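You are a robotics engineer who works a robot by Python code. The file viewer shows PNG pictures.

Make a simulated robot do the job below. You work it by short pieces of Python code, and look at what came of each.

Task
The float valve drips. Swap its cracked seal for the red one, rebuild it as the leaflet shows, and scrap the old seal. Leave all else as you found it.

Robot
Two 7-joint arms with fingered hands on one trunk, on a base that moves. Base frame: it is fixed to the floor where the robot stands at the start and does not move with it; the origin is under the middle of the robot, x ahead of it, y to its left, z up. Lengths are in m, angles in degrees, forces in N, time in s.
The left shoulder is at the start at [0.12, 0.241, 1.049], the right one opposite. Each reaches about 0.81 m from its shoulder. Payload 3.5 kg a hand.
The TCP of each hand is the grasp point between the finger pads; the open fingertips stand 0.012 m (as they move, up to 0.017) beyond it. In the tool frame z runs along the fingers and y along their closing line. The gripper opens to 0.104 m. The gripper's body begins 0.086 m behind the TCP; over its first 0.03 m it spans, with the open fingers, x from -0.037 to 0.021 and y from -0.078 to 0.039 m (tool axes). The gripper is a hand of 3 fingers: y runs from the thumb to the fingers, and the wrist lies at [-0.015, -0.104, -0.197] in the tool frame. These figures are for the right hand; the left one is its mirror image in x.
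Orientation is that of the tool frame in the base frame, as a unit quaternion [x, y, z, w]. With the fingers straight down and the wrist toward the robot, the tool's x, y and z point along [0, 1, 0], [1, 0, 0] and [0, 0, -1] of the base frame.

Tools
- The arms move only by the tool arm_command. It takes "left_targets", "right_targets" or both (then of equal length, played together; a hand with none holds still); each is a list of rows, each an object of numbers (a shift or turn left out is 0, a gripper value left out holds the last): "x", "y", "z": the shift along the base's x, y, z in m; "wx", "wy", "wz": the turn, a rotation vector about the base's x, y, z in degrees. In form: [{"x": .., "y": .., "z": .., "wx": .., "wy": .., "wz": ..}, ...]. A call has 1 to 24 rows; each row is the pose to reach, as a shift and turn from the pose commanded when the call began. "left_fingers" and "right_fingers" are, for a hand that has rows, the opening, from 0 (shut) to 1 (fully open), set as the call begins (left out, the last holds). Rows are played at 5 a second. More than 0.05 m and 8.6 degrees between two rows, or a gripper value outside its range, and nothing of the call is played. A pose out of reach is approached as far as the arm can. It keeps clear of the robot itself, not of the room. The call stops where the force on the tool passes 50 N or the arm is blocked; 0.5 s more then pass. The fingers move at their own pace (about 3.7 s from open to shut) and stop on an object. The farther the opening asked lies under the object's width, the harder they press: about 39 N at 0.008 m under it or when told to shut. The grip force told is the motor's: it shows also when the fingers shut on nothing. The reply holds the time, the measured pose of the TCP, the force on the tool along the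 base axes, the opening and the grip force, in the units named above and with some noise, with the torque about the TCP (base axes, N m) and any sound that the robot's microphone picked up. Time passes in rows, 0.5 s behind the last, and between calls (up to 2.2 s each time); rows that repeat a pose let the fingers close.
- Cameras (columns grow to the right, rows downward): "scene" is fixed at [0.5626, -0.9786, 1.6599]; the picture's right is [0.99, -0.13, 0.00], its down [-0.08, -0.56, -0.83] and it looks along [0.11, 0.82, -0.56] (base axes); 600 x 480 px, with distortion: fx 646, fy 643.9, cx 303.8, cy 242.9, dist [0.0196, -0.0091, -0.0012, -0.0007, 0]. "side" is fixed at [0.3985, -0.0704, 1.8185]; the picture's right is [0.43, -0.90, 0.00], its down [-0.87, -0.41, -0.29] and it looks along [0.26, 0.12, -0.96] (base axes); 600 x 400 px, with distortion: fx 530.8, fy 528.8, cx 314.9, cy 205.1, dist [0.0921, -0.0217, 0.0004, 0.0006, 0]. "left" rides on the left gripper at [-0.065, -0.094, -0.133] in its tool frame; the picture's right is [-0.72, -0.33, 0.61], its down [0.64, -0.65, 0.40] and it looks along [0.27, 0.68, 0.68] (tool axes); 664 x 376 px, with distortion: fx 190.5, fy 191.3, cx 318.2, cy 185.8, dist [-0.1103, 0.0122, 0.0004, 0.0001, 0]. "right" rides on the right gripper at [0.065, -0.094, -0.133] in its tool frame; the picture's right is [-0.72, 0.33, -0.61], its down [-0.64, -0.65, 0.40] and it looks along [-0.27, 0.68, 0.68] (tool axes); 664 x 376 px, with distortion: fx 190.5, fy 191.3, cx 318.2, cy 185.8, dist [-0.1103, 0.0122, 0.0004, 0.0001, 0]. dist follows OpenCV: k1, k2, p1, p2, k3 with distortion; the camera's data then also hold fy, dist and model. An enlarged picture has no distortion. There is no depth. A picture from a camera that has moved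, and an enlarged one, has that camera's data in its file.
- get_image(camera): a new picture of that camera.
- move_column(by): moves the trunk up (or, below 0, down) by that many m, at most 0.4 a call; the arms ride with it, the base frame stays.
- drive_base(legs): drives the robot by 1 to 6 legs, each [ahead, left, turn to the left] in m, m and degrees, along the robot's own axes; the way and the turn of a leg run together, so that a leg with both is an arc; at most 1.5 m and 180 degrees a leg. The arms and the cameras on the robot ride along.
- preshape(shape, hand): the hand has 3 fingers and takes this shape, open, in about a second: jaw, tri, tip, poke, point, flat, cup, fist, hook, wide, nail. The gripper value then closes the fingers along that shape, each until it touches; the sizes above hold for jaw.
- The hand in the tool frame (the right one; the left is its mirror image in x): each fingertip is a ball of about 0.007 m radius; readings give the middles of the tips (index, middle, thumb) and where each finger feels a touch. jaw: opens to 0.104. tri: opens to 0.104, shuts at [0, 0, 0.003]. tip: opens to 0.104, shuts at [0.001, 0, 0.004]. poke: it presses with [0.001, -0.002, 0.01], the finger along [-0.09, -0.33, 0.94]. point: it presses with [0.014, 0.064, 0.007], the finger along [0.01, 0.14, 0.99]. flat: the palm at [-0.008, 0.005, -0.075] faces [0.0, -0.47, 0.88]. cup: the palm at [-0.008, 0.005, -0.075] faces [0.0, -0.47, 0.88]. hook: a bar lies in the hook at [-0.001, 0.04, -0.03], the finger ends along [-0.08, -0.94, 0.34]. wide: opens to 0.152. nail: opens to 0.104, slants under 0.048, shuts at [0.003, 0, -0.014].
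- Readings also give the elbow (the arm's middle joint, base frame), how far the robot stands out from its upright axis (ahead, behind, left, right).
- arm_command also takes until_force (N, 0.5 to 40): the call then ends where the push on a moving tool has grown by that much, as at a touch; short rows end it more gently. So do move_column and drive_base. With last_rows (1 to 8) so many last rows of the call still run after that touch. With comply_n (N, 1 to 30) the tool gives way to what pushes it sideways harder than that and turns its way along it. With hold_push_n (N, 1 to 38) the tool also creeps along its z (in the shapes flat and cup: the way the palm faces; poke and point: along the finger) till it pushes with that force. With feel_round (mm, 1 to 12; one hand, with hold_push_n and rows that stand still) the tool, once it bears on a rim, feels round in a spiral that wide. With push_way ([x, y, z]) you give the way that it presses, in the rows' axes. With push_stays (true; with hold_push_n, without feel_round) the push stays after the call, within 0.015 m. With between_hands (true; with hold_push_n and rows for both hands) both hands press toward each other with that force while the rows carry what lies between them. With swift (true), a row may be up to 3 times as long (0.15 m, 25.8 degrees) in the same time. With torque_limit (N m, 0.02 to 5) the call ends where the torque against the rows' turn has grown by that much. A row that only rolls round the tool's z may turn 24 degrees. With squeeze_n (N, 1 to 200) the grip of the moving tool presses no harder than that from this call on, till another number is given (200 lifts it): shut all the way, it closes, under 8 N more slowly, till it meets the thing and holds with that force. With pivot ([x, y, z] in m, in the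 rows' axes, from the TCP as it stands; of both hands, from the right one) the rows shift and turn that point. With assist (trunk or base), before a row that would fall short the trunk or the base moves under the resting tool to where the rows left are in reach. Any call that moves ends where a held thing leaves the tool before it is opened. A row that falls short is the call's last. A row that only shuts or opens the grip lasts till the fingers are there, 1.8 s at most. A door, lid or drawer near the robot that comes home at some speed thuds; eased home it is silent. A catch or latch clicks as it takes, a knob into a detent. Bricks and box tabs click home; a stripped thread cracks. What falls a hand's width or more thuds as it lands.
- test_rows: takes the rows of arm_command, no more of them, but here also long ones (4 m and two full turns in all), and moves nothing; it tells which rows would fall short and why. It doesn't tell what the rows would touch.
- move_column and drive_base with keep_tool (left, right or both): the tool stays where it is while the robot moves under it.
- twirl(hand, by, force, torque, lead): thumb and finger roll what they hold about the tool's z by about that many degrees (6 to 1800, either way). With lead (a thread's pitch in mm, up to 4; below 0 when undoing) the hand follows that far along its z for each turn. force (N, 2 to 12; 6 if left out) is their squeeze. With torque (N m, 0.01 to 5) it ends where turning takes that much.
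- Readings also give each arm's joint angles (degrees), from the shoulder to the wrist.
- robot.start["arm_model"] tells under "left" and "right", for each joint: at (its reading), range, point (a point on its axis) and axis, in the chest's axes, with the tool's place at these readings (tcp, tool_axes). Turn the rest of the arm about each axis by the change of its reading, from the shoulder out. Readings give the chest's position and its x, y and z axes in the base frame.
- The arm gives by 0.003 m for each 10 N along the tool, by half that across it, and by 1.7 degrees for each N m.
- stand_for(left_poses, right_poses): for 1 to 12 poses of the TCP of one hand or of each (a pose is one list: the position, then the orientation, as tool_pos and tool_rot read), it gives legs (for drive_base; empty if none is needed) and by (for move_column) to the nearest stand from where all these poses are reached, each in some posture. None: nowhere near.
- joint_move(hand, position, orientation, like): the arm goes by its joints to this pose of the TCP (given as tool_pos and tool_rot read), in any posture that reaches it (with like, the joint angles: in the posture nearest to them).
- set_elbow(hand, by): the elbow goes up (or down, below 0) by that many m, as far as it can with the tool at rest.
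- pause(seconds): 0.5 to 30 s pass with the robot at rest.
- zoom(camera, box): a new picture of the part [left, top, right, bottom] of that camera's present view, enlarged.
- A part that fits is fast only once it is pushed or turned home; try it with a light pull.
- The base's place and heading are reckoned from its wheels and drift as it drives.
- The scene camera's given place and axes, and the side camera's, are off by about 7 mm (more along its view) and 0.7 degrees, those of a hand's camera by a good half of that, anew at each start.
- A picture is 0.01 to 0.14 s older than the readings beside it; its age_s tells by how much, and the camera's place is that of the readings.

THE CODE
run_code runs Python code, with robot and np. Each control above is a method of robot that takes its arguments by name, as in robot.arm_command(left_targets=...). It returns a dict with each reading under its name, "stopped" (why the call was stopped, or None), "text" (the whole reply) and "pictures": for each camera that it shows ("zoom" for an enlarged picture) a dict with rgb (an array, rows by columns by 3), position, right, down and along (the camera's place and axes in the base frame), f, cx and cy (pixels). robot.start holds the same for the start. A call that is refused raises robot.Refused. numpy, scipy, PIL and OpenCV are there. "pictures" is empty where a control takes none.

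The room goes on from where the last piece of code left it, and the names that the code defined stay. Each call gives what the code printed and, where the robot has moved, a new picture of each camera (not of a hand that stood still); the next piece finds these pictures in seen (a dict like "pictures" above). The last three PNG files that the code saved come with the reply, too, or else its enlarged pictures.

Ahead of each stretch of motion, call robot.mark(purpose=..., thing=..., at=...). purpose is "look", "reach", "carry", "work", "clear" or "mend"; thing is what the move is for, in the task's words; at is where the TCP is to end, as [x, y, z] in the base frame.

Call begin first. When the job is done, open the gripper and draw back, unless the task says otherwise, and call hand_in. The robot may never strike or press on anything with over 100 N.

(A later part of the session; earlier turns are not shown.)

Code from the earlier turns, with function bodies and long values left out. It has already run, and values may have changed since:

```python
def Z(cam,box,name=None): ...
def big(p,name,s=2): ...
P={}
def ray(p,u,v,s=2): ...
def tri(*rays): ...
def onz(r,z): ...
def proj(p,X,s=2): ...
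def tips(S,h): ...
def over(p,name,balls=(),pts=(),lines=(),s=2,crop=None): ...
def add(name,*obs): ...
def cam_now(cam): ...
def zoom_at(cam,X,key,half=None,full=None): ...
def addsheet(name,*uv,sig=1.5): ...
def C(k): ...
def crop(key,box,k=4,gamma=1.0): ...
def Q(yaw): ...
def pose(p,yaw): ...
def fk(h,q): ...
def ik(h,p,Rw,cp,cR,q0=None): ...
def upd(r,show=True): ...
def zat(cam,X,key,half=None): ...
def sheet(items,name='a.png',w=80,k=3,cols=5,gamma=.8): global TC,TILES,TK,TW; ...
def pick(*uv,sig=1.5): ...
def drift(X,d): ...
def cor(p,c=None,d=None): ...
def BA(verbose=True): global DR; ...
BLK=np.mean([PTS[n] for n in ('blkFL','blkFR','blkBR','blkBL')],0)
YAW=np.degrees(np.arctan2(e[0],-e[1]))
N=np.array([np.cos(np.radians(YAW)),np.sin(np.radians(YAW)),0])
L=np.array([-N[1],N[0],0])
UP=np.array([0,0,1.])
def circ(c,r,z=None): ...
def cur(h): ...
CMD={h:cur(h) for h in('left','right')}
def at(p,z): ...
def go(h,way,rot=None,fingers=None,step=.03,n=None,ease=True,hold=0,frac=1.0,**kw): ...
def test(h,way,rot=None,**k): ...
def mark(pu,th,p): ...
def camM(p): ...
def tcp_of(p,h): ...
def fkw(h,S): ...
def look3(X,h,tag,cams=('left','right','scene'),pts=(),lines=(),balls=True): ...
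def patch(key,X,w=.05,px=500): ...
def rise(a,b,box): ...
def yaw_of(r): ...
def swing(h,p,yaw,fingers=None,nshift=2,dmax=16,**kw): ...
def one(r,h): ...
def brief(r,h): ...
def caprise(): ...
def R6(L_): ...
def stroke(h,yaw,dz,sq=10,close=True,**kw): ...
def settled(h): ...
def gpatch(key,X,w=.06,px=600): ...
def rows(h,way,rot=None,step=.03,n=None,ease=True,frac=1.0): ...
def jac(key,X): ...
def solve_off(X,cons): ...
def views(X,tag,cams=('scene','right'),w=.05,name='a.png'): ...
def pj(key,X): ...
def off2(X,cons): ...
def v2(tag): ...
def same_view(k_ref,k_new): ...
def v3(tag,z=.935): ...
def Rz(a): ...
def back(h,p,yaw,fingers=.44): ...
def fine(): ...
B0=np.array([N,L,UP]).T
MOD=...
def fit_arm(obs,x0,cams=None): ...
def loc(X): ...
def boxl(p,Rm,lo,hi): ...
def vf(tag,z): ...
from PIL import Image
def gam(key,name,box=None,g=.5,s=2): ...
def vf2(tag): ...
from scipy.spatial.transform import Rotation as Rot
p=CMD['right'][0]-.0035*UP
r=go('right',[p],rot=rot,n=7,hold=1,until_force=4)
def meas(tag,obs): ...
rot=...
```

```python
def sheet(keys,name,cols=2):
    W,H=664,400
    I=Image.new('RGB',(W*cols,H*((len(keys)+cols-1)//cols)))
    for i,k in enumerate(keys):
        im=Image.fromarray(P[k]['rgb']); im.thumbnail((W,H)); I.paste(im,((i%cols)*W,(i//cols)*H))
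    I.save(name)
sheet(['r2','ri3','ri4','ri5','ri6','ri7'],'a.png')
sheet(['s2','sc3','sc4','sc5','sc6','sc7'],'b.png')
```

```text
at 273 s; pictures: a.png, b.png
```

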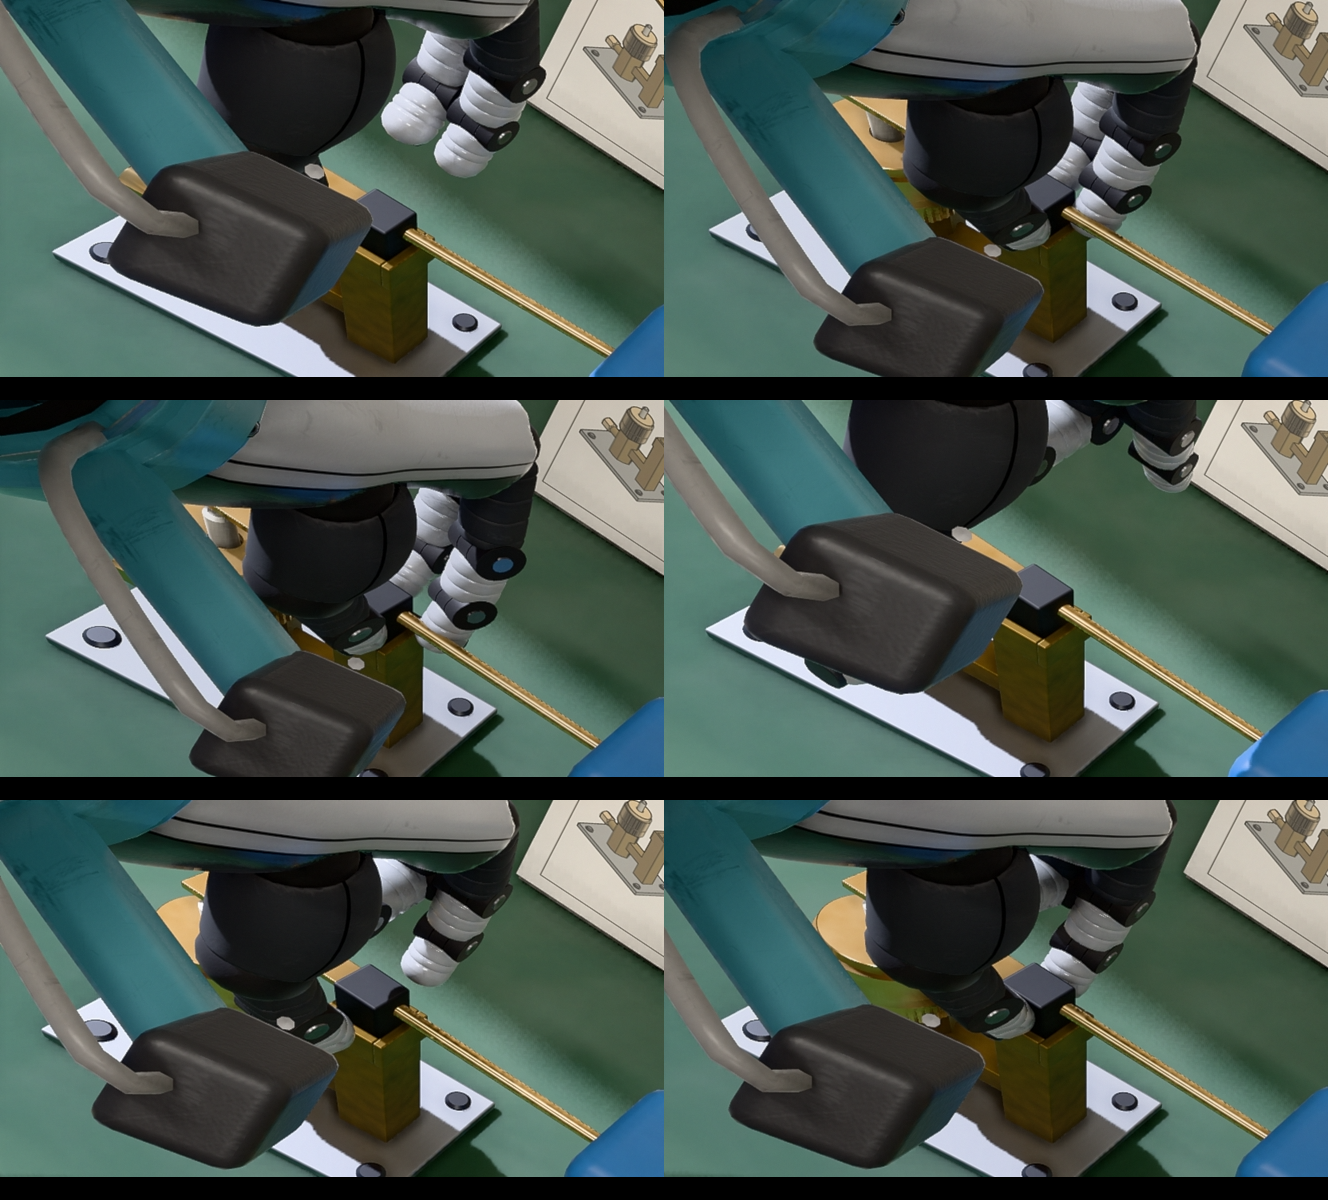

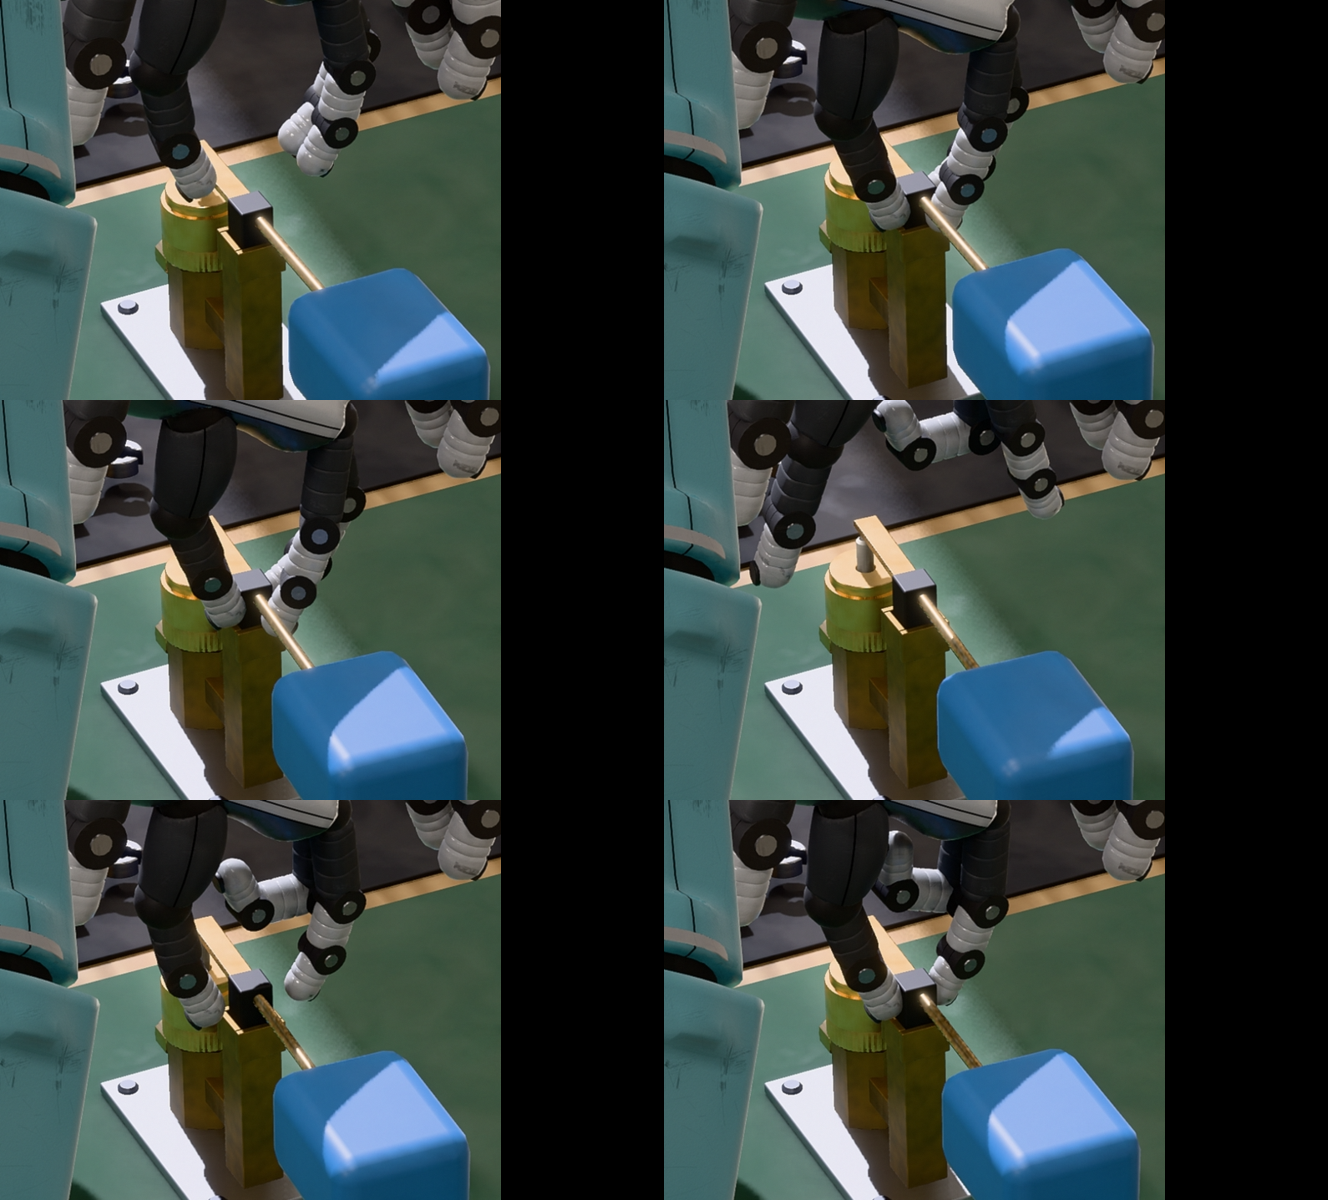

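```python
def go2(wl,wr,rl=None,rr=None,fl=None,fr=None,n=8,hold=0,**kw):
    a={'left_targets':rows('left',wl,rl,n=n),'right_targets':rows('right',wr,rr,n=n)}
    for k in list(a): a[k]+= [a[k][-1]]*hold
    if fl is not None: a['left_fingers']=fl
    if fr is not None: a['right_fingers']=fr
    r=upd(robot.arm_command(**a,**kw),False)
    for h,w,ro in (('left',wl,rl),('right',wr,rr)):
        brief(r,h)
        CMD[h]=(np.array(w[-1],float),ro if ro is not None else CMD[h][1]) if not r['stopped'] else cur(h)
    return r
p0=CMD['right'][0]
WR=at(BLK-.225*L-.01*N,1.0)
mark('clear','float arm',WR)
r=go('right',[p0-.001*N],fingers=.7,n=2)
vf2('48')
```

```text
274.8 pos [ 0.7129 -0.0152  0.9605] yaw 17.7 F [0.3, 0.1, 0.3]  T [0.02, -0.04, 0.02] open 0.0744 0.0 tips [0.0051, 0.043, 0.0043] [-0.0003, -0.0448, 0.0027] touch None heard None None
err mm [-2.1 -0.5 -1.3] deg [ 0.13 -0.06 -0.11]
at 275 s; pictures: scene, right, side, a.png, b.png, c.png
```

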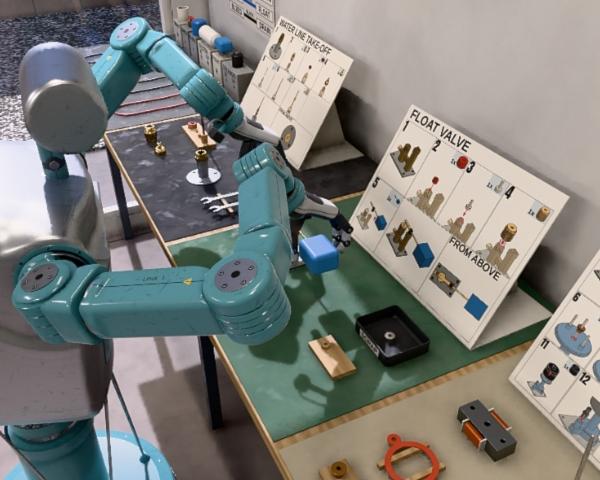

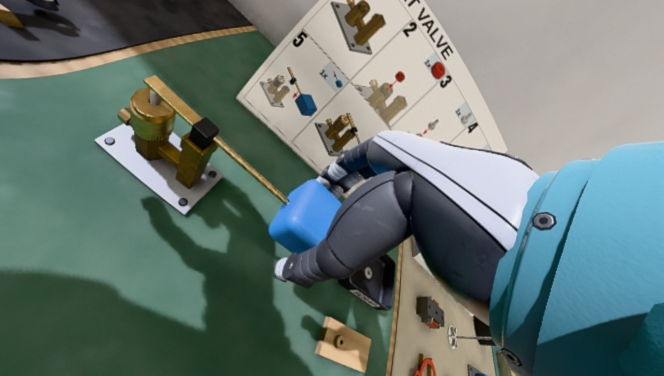

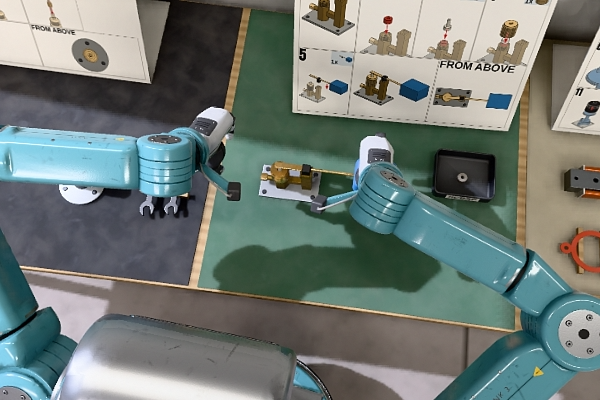

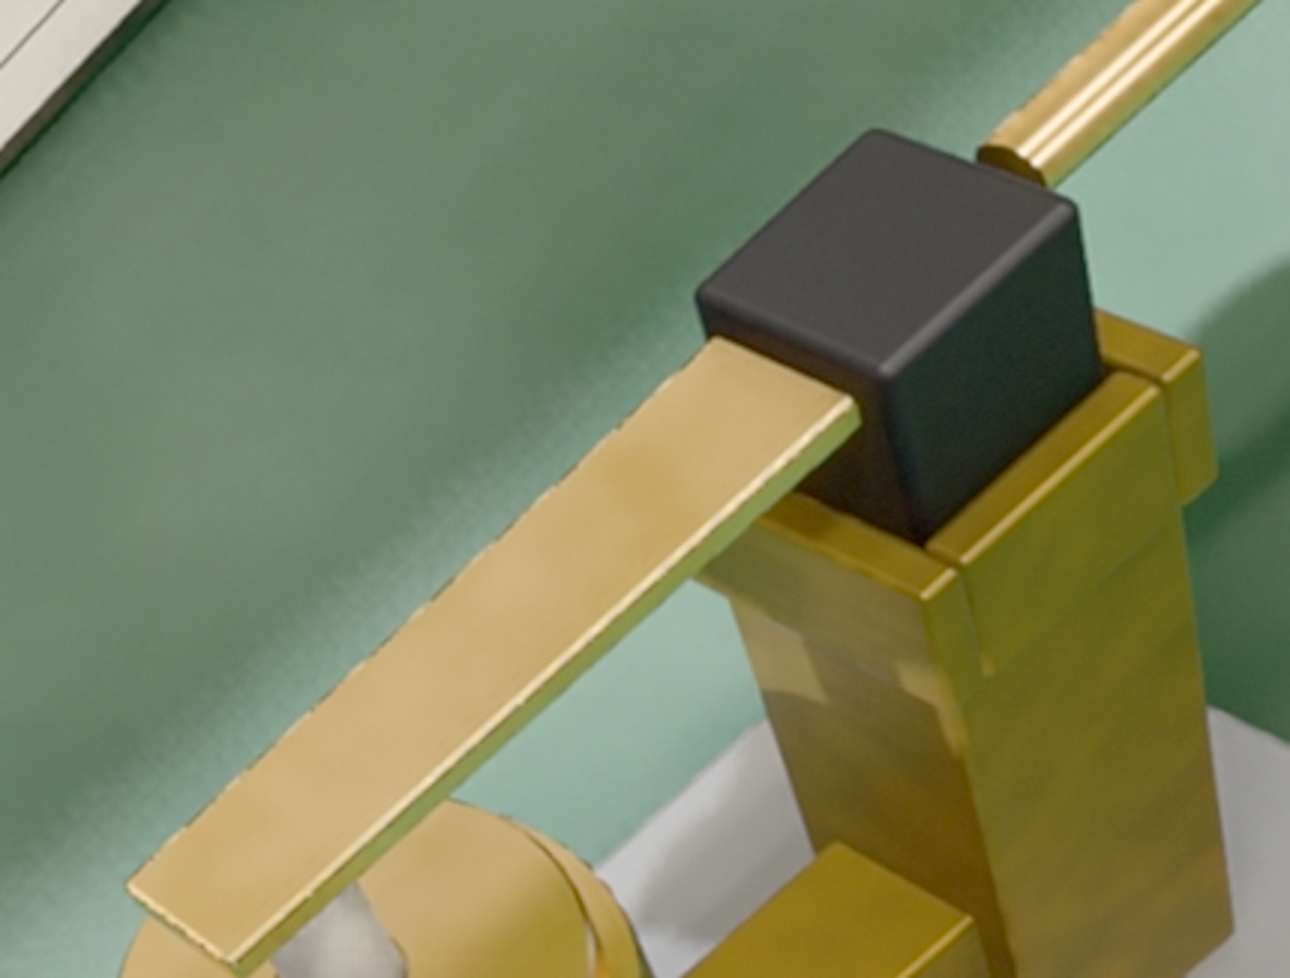

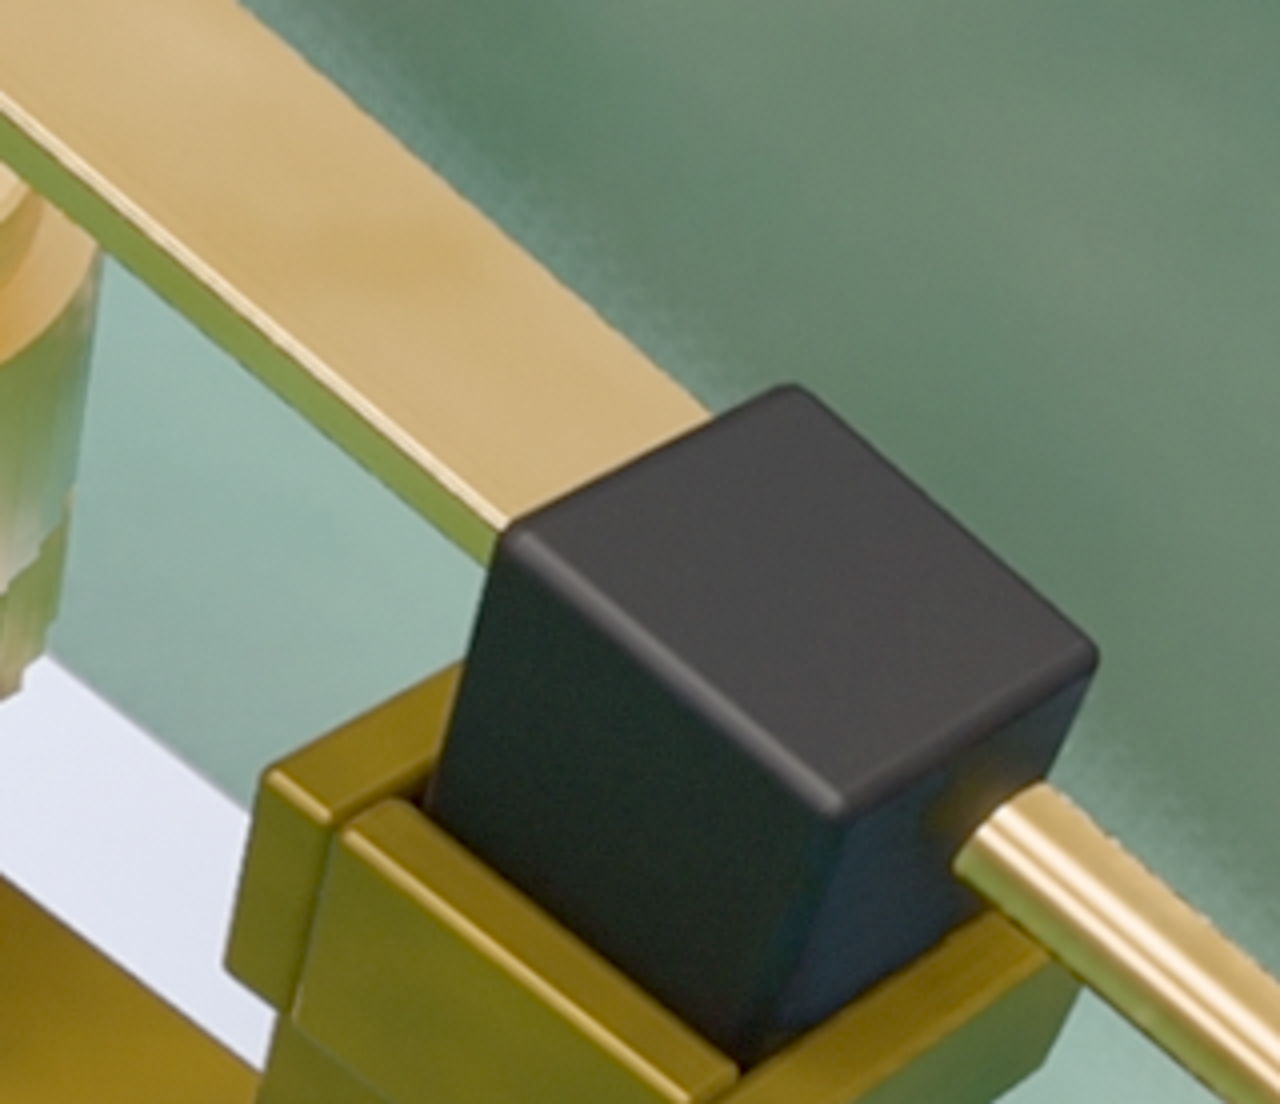

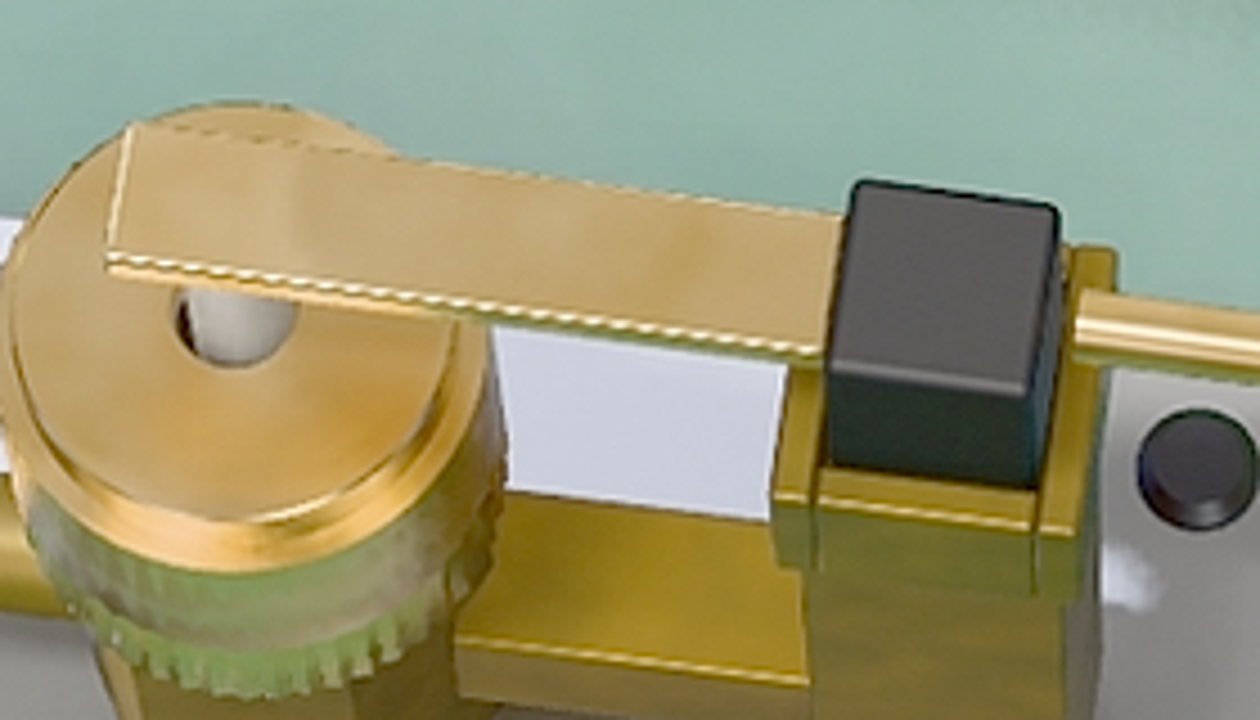

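```python
G=at(BLK+.0008*L,.957)
mark('reach','float arm',G)
p0=CMD['right'][0]
r=go2([at(BLK+.04*L,.992),at(G,.979)],[at(p0-.05*L,.985),WR],rl=Q(YAW),rr=Q(YAW),fl=.27,n=9,hold=1)
settled('left')
look3(at(BLK,.957),'left','49',pts=[BLK+B0@m+.001*UP for m in MOD.values()])
```

```text
277.2 pos [0.6801 0.0908 0.9808] yaw 17.2 F [0.3, 0.4, -0.2]  T [0.02, 0.04, -0.02] open 0.0294 0.1 tips [-0.0007, 0.0206, 0.0034] [0.0003, -0.0219, 0.0027] touch None heard None None
277.2 pos [ 0.7405 -0.131   0.9982] yaw 17.8 F [-0.7, 0.6, 0.2]  T [0.0, 0.0, 0.0] open 0.0747 0.1 tips [0.0051, 0.043, 0.0043] [-0.0003, -0.0448, 0.0027] touch None heard None None
left settled [0.6799 0.0908 0.9803] yaw 17.2 z [ 0.0097  0.0045 -0.9999] CMD [0.6814 0.0896 0.979 ]
at 277 s; pictures: scene, right, left, side, a.png, b.png, c.png
```

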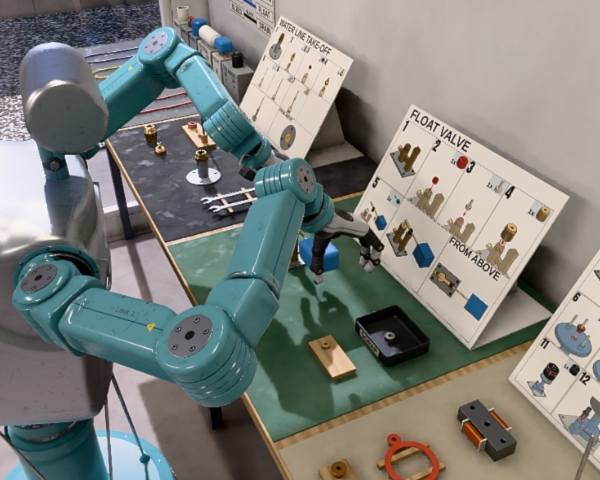

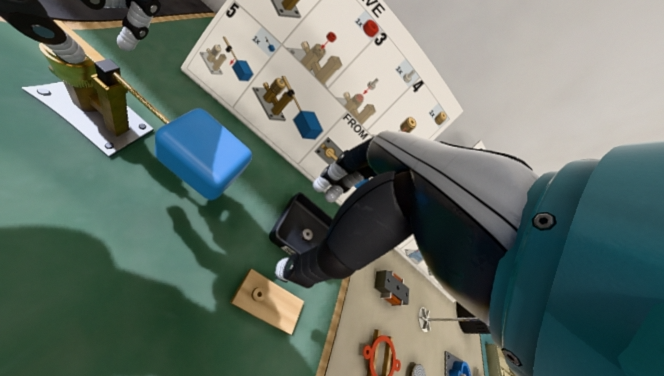

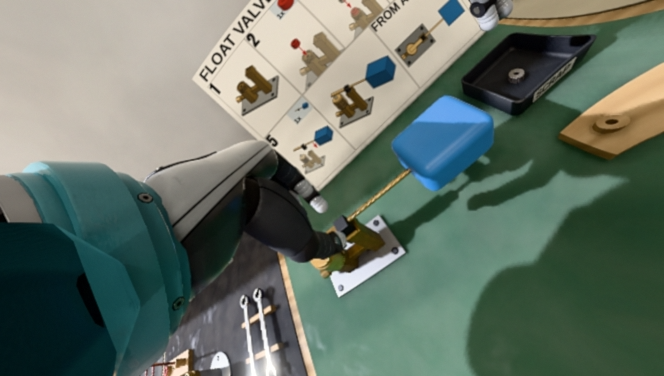

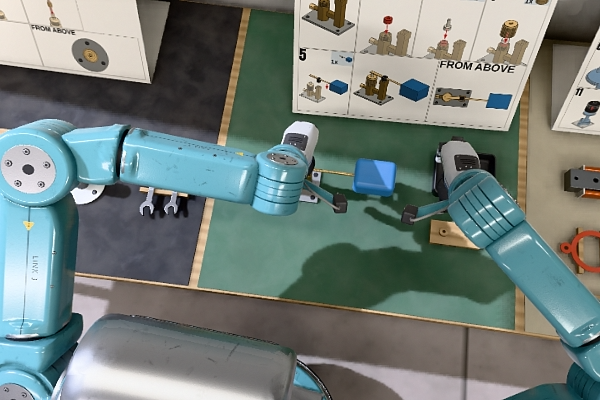

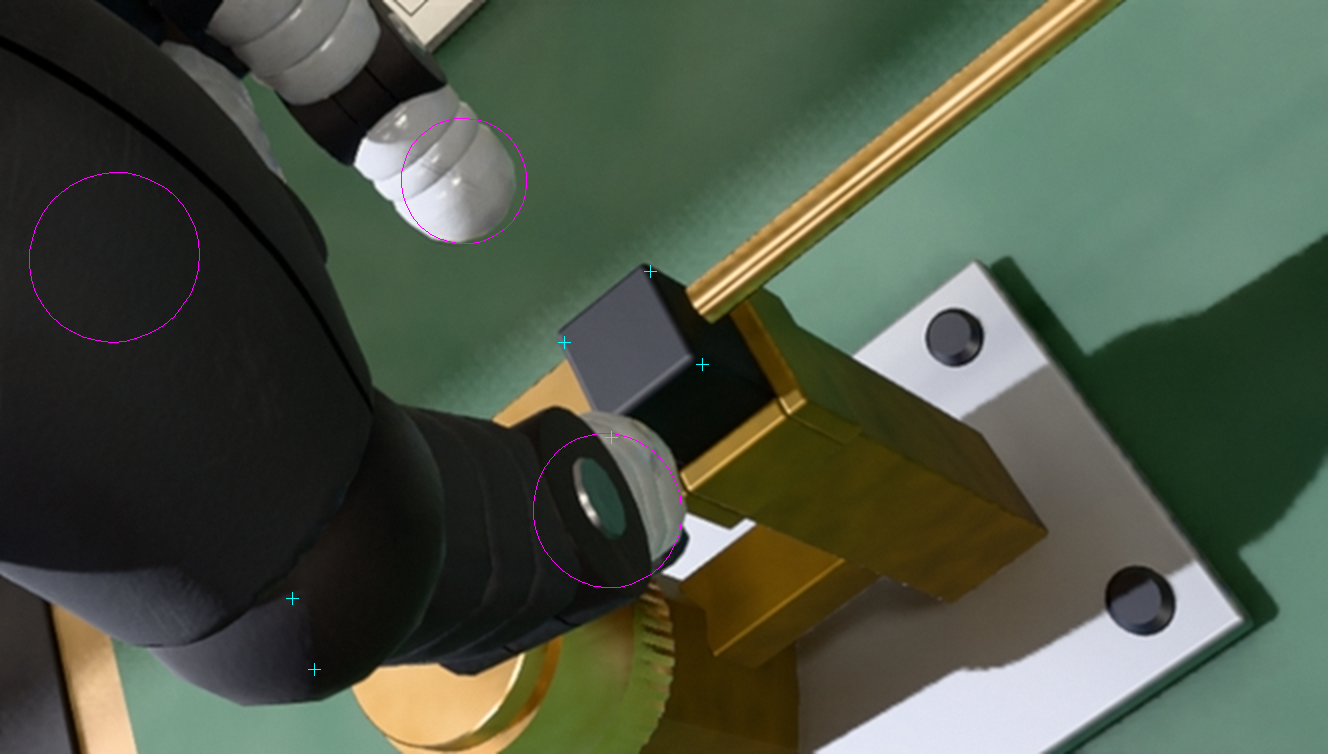

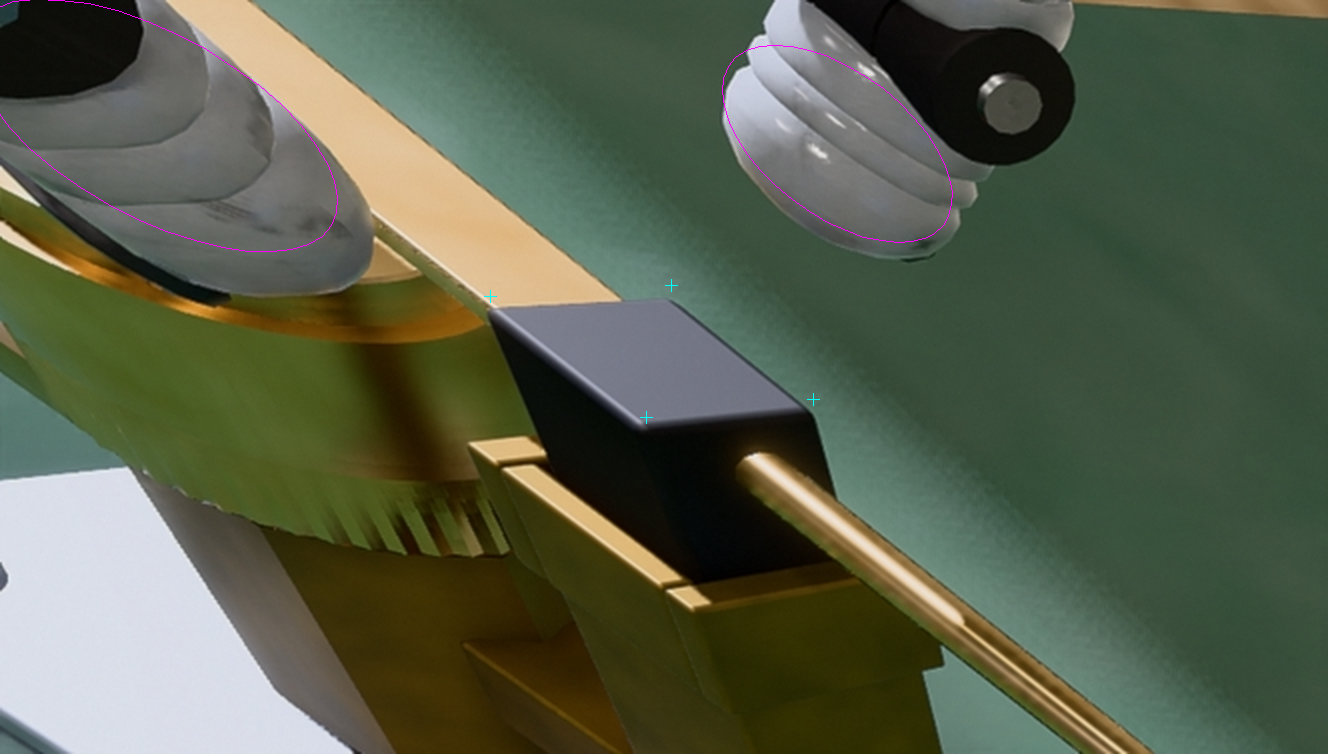

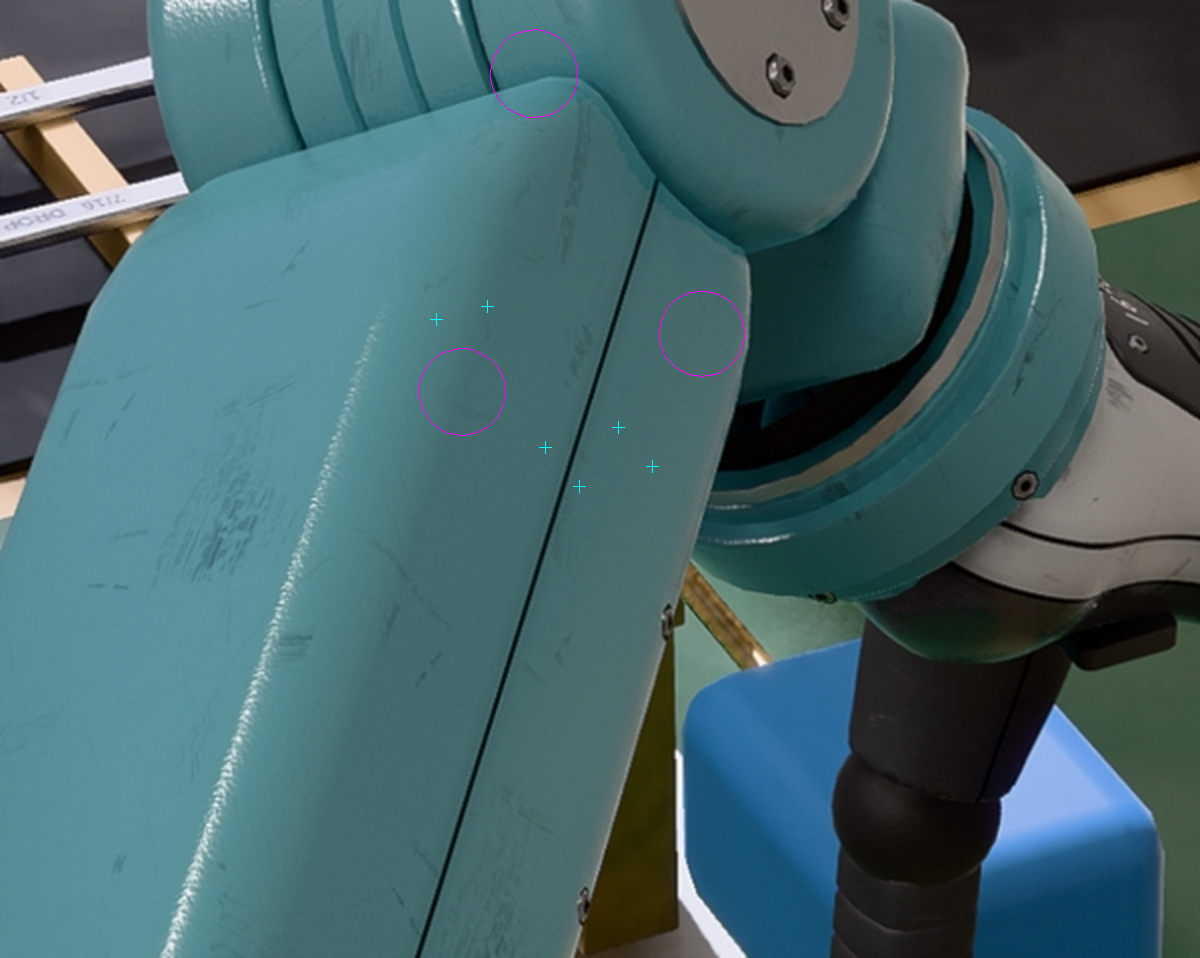

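```python
G=at(BLK+.0008*N-.0003*L,.958)
mark('reach','float arm',G)
r=go('left',[G],fingers=.22,n=5,hold=1,until_force=4)
a,_=settled('left'); print(B0.T@(a-BLK)*1000)
look3(at(BLK,.957),'left','50',cams=('left','right'),pts=[BLK+B0@m+.001*UP for m in MOD.values()])
```

```text
278.6 pos [0.6809 0.0882 0.9596] yaw 17.6 F [-0.3, 0.0, 0.4]  T [-0.01, -0.01, 0.01] open 0.022 0.1 tips [0.0003, 0.0172, 0.0045] [-0.0003, -0.0196, 0.0031] touch None heard None None
err mm [-1.6 -0.6  1.6] deg [ 0.17 -0.55 -0.2 ]
left settled [0.681  0.0898 0.9599] yaw 17.6 z [ 0.0103  0.0033 -0.9999] CMD [0.6825 0.0888 0.958 ]
[-0.2657  1.1553  0.7385]
at 279 s; pictures: scene, left, side, a.png, b.png
```

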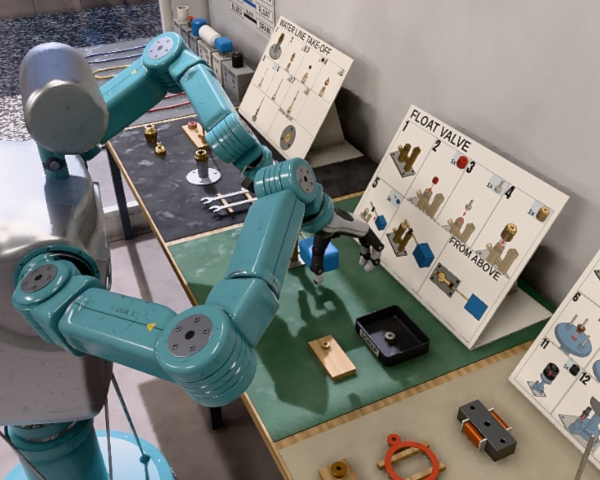

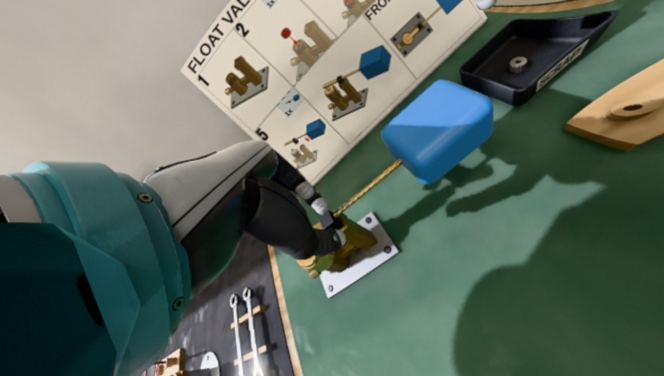

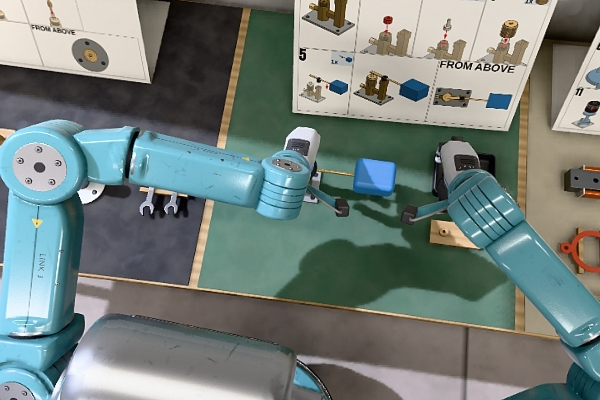

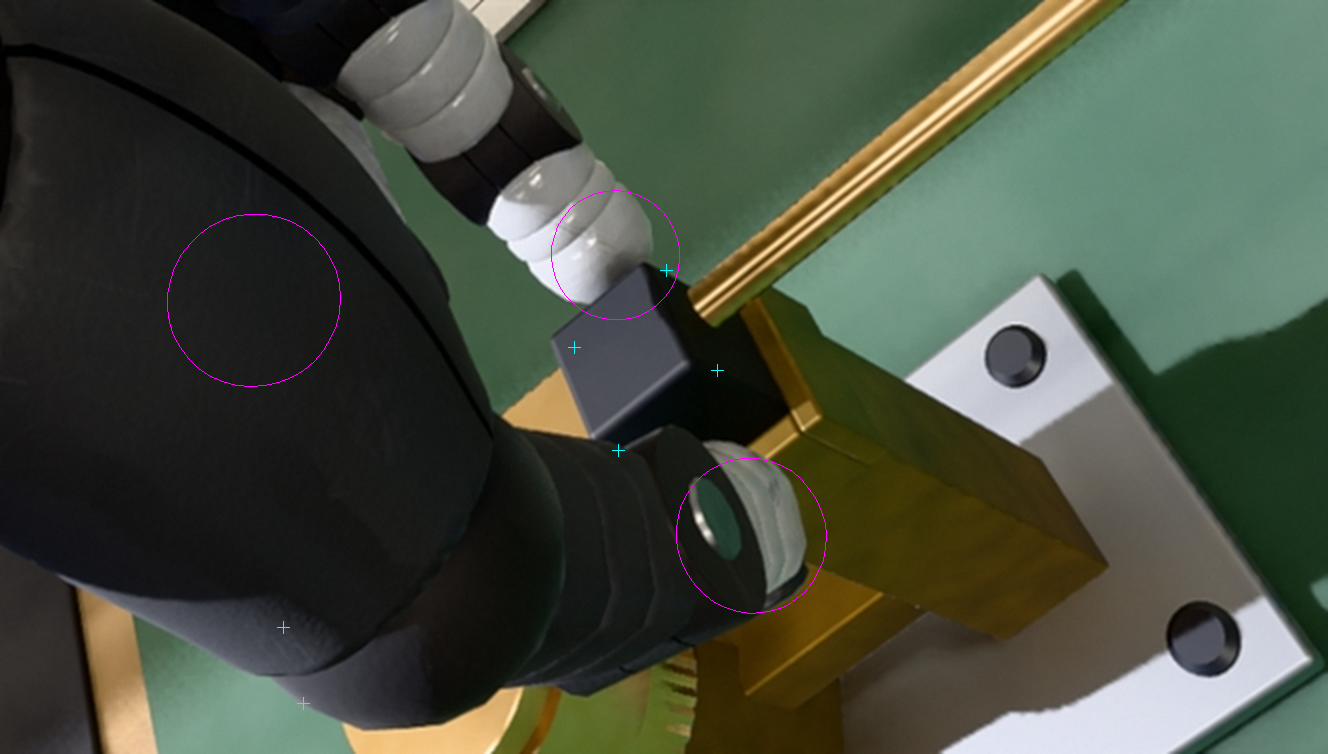

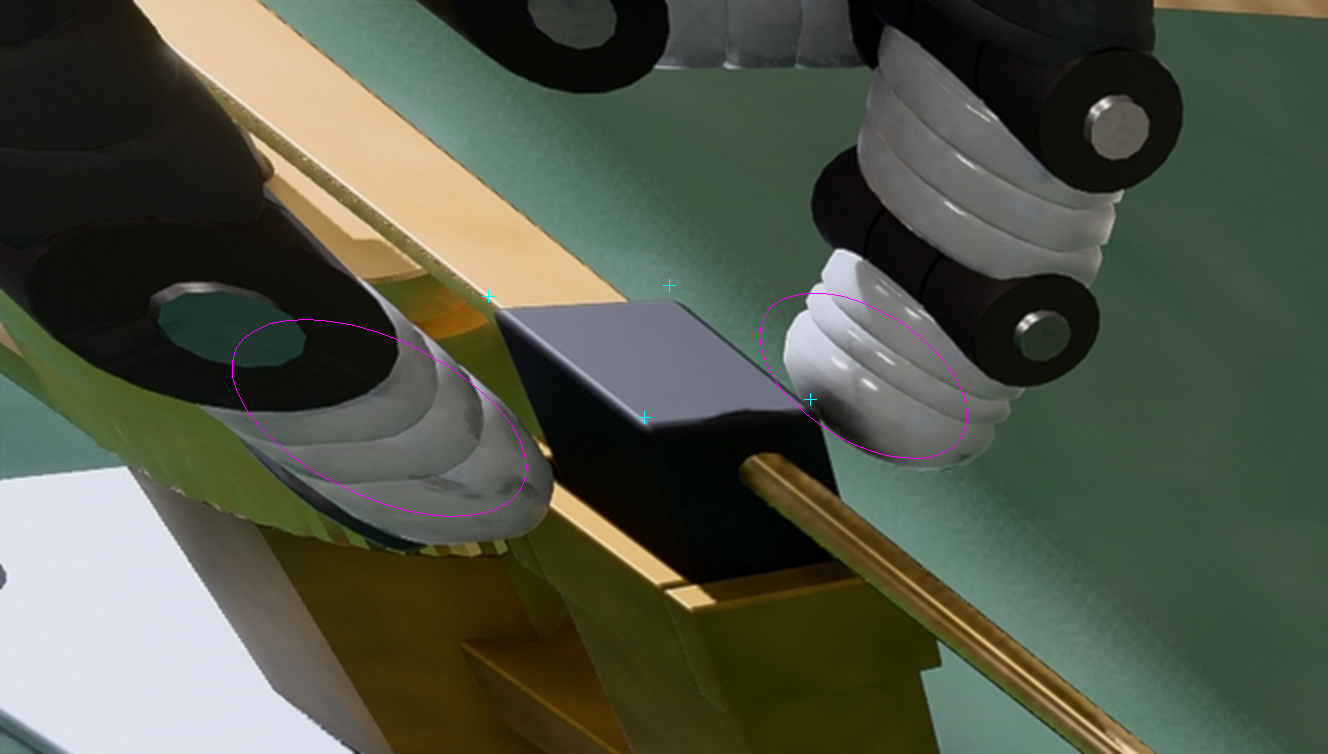

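```python
G=CMD['left'][0]-.0008*UP
mark('work','float arm',G-.002*UP)
r=go('left',[G],fingers=0,squeeze_n=18,n=2,hold=1)
a,_=settled('left'); print(B0.T@(a-BLK)*1000)
zat('right',at(BLK,.957),'ri51'); gam('ri51','c.png',g=.7)
if r['left_opening']>.009 and not r['stopped']:
    r=go('left',[G],n=2,hold=6,hold_push_n=12)
    a,_=settled('left'); print(B0.T@(a-BLK)*1000)
look3(at(BLK,.957),'left','52',cams=('left','right'),pts=[BLK+B0@m+.001*UP for m in MOD.values()],balls=False)
```

```text
280.6 pos [0.6805 0.0891 0.958 ] yaw 17.6 F [0.6, -0.5, -0.1]  T [0.01, 0.0, 0.01] open 0.0079 18.0 tips [-0.001, 0.0109, 0.0048] [0.0013, -0.0114, 0.0026] touch [[-0.0016, 0.007, 0.0037], None, [0.0008, -0.0063, 0.0029]] heard None None
err mm [-2.   0.3  0.8] deg [ 0.17 -0.55 -0.2 ]
left settled [0.681  0.0875 0.9585] yaw 17.5 z [ 0.0083  0.0046 -1.    ] CMD [0.6825 0.0888 0.9572]
[-0.9957 -1.0652 -0.6818]
at 281 s; pictures: scene, left, side, c.png, a.png, b.png
```

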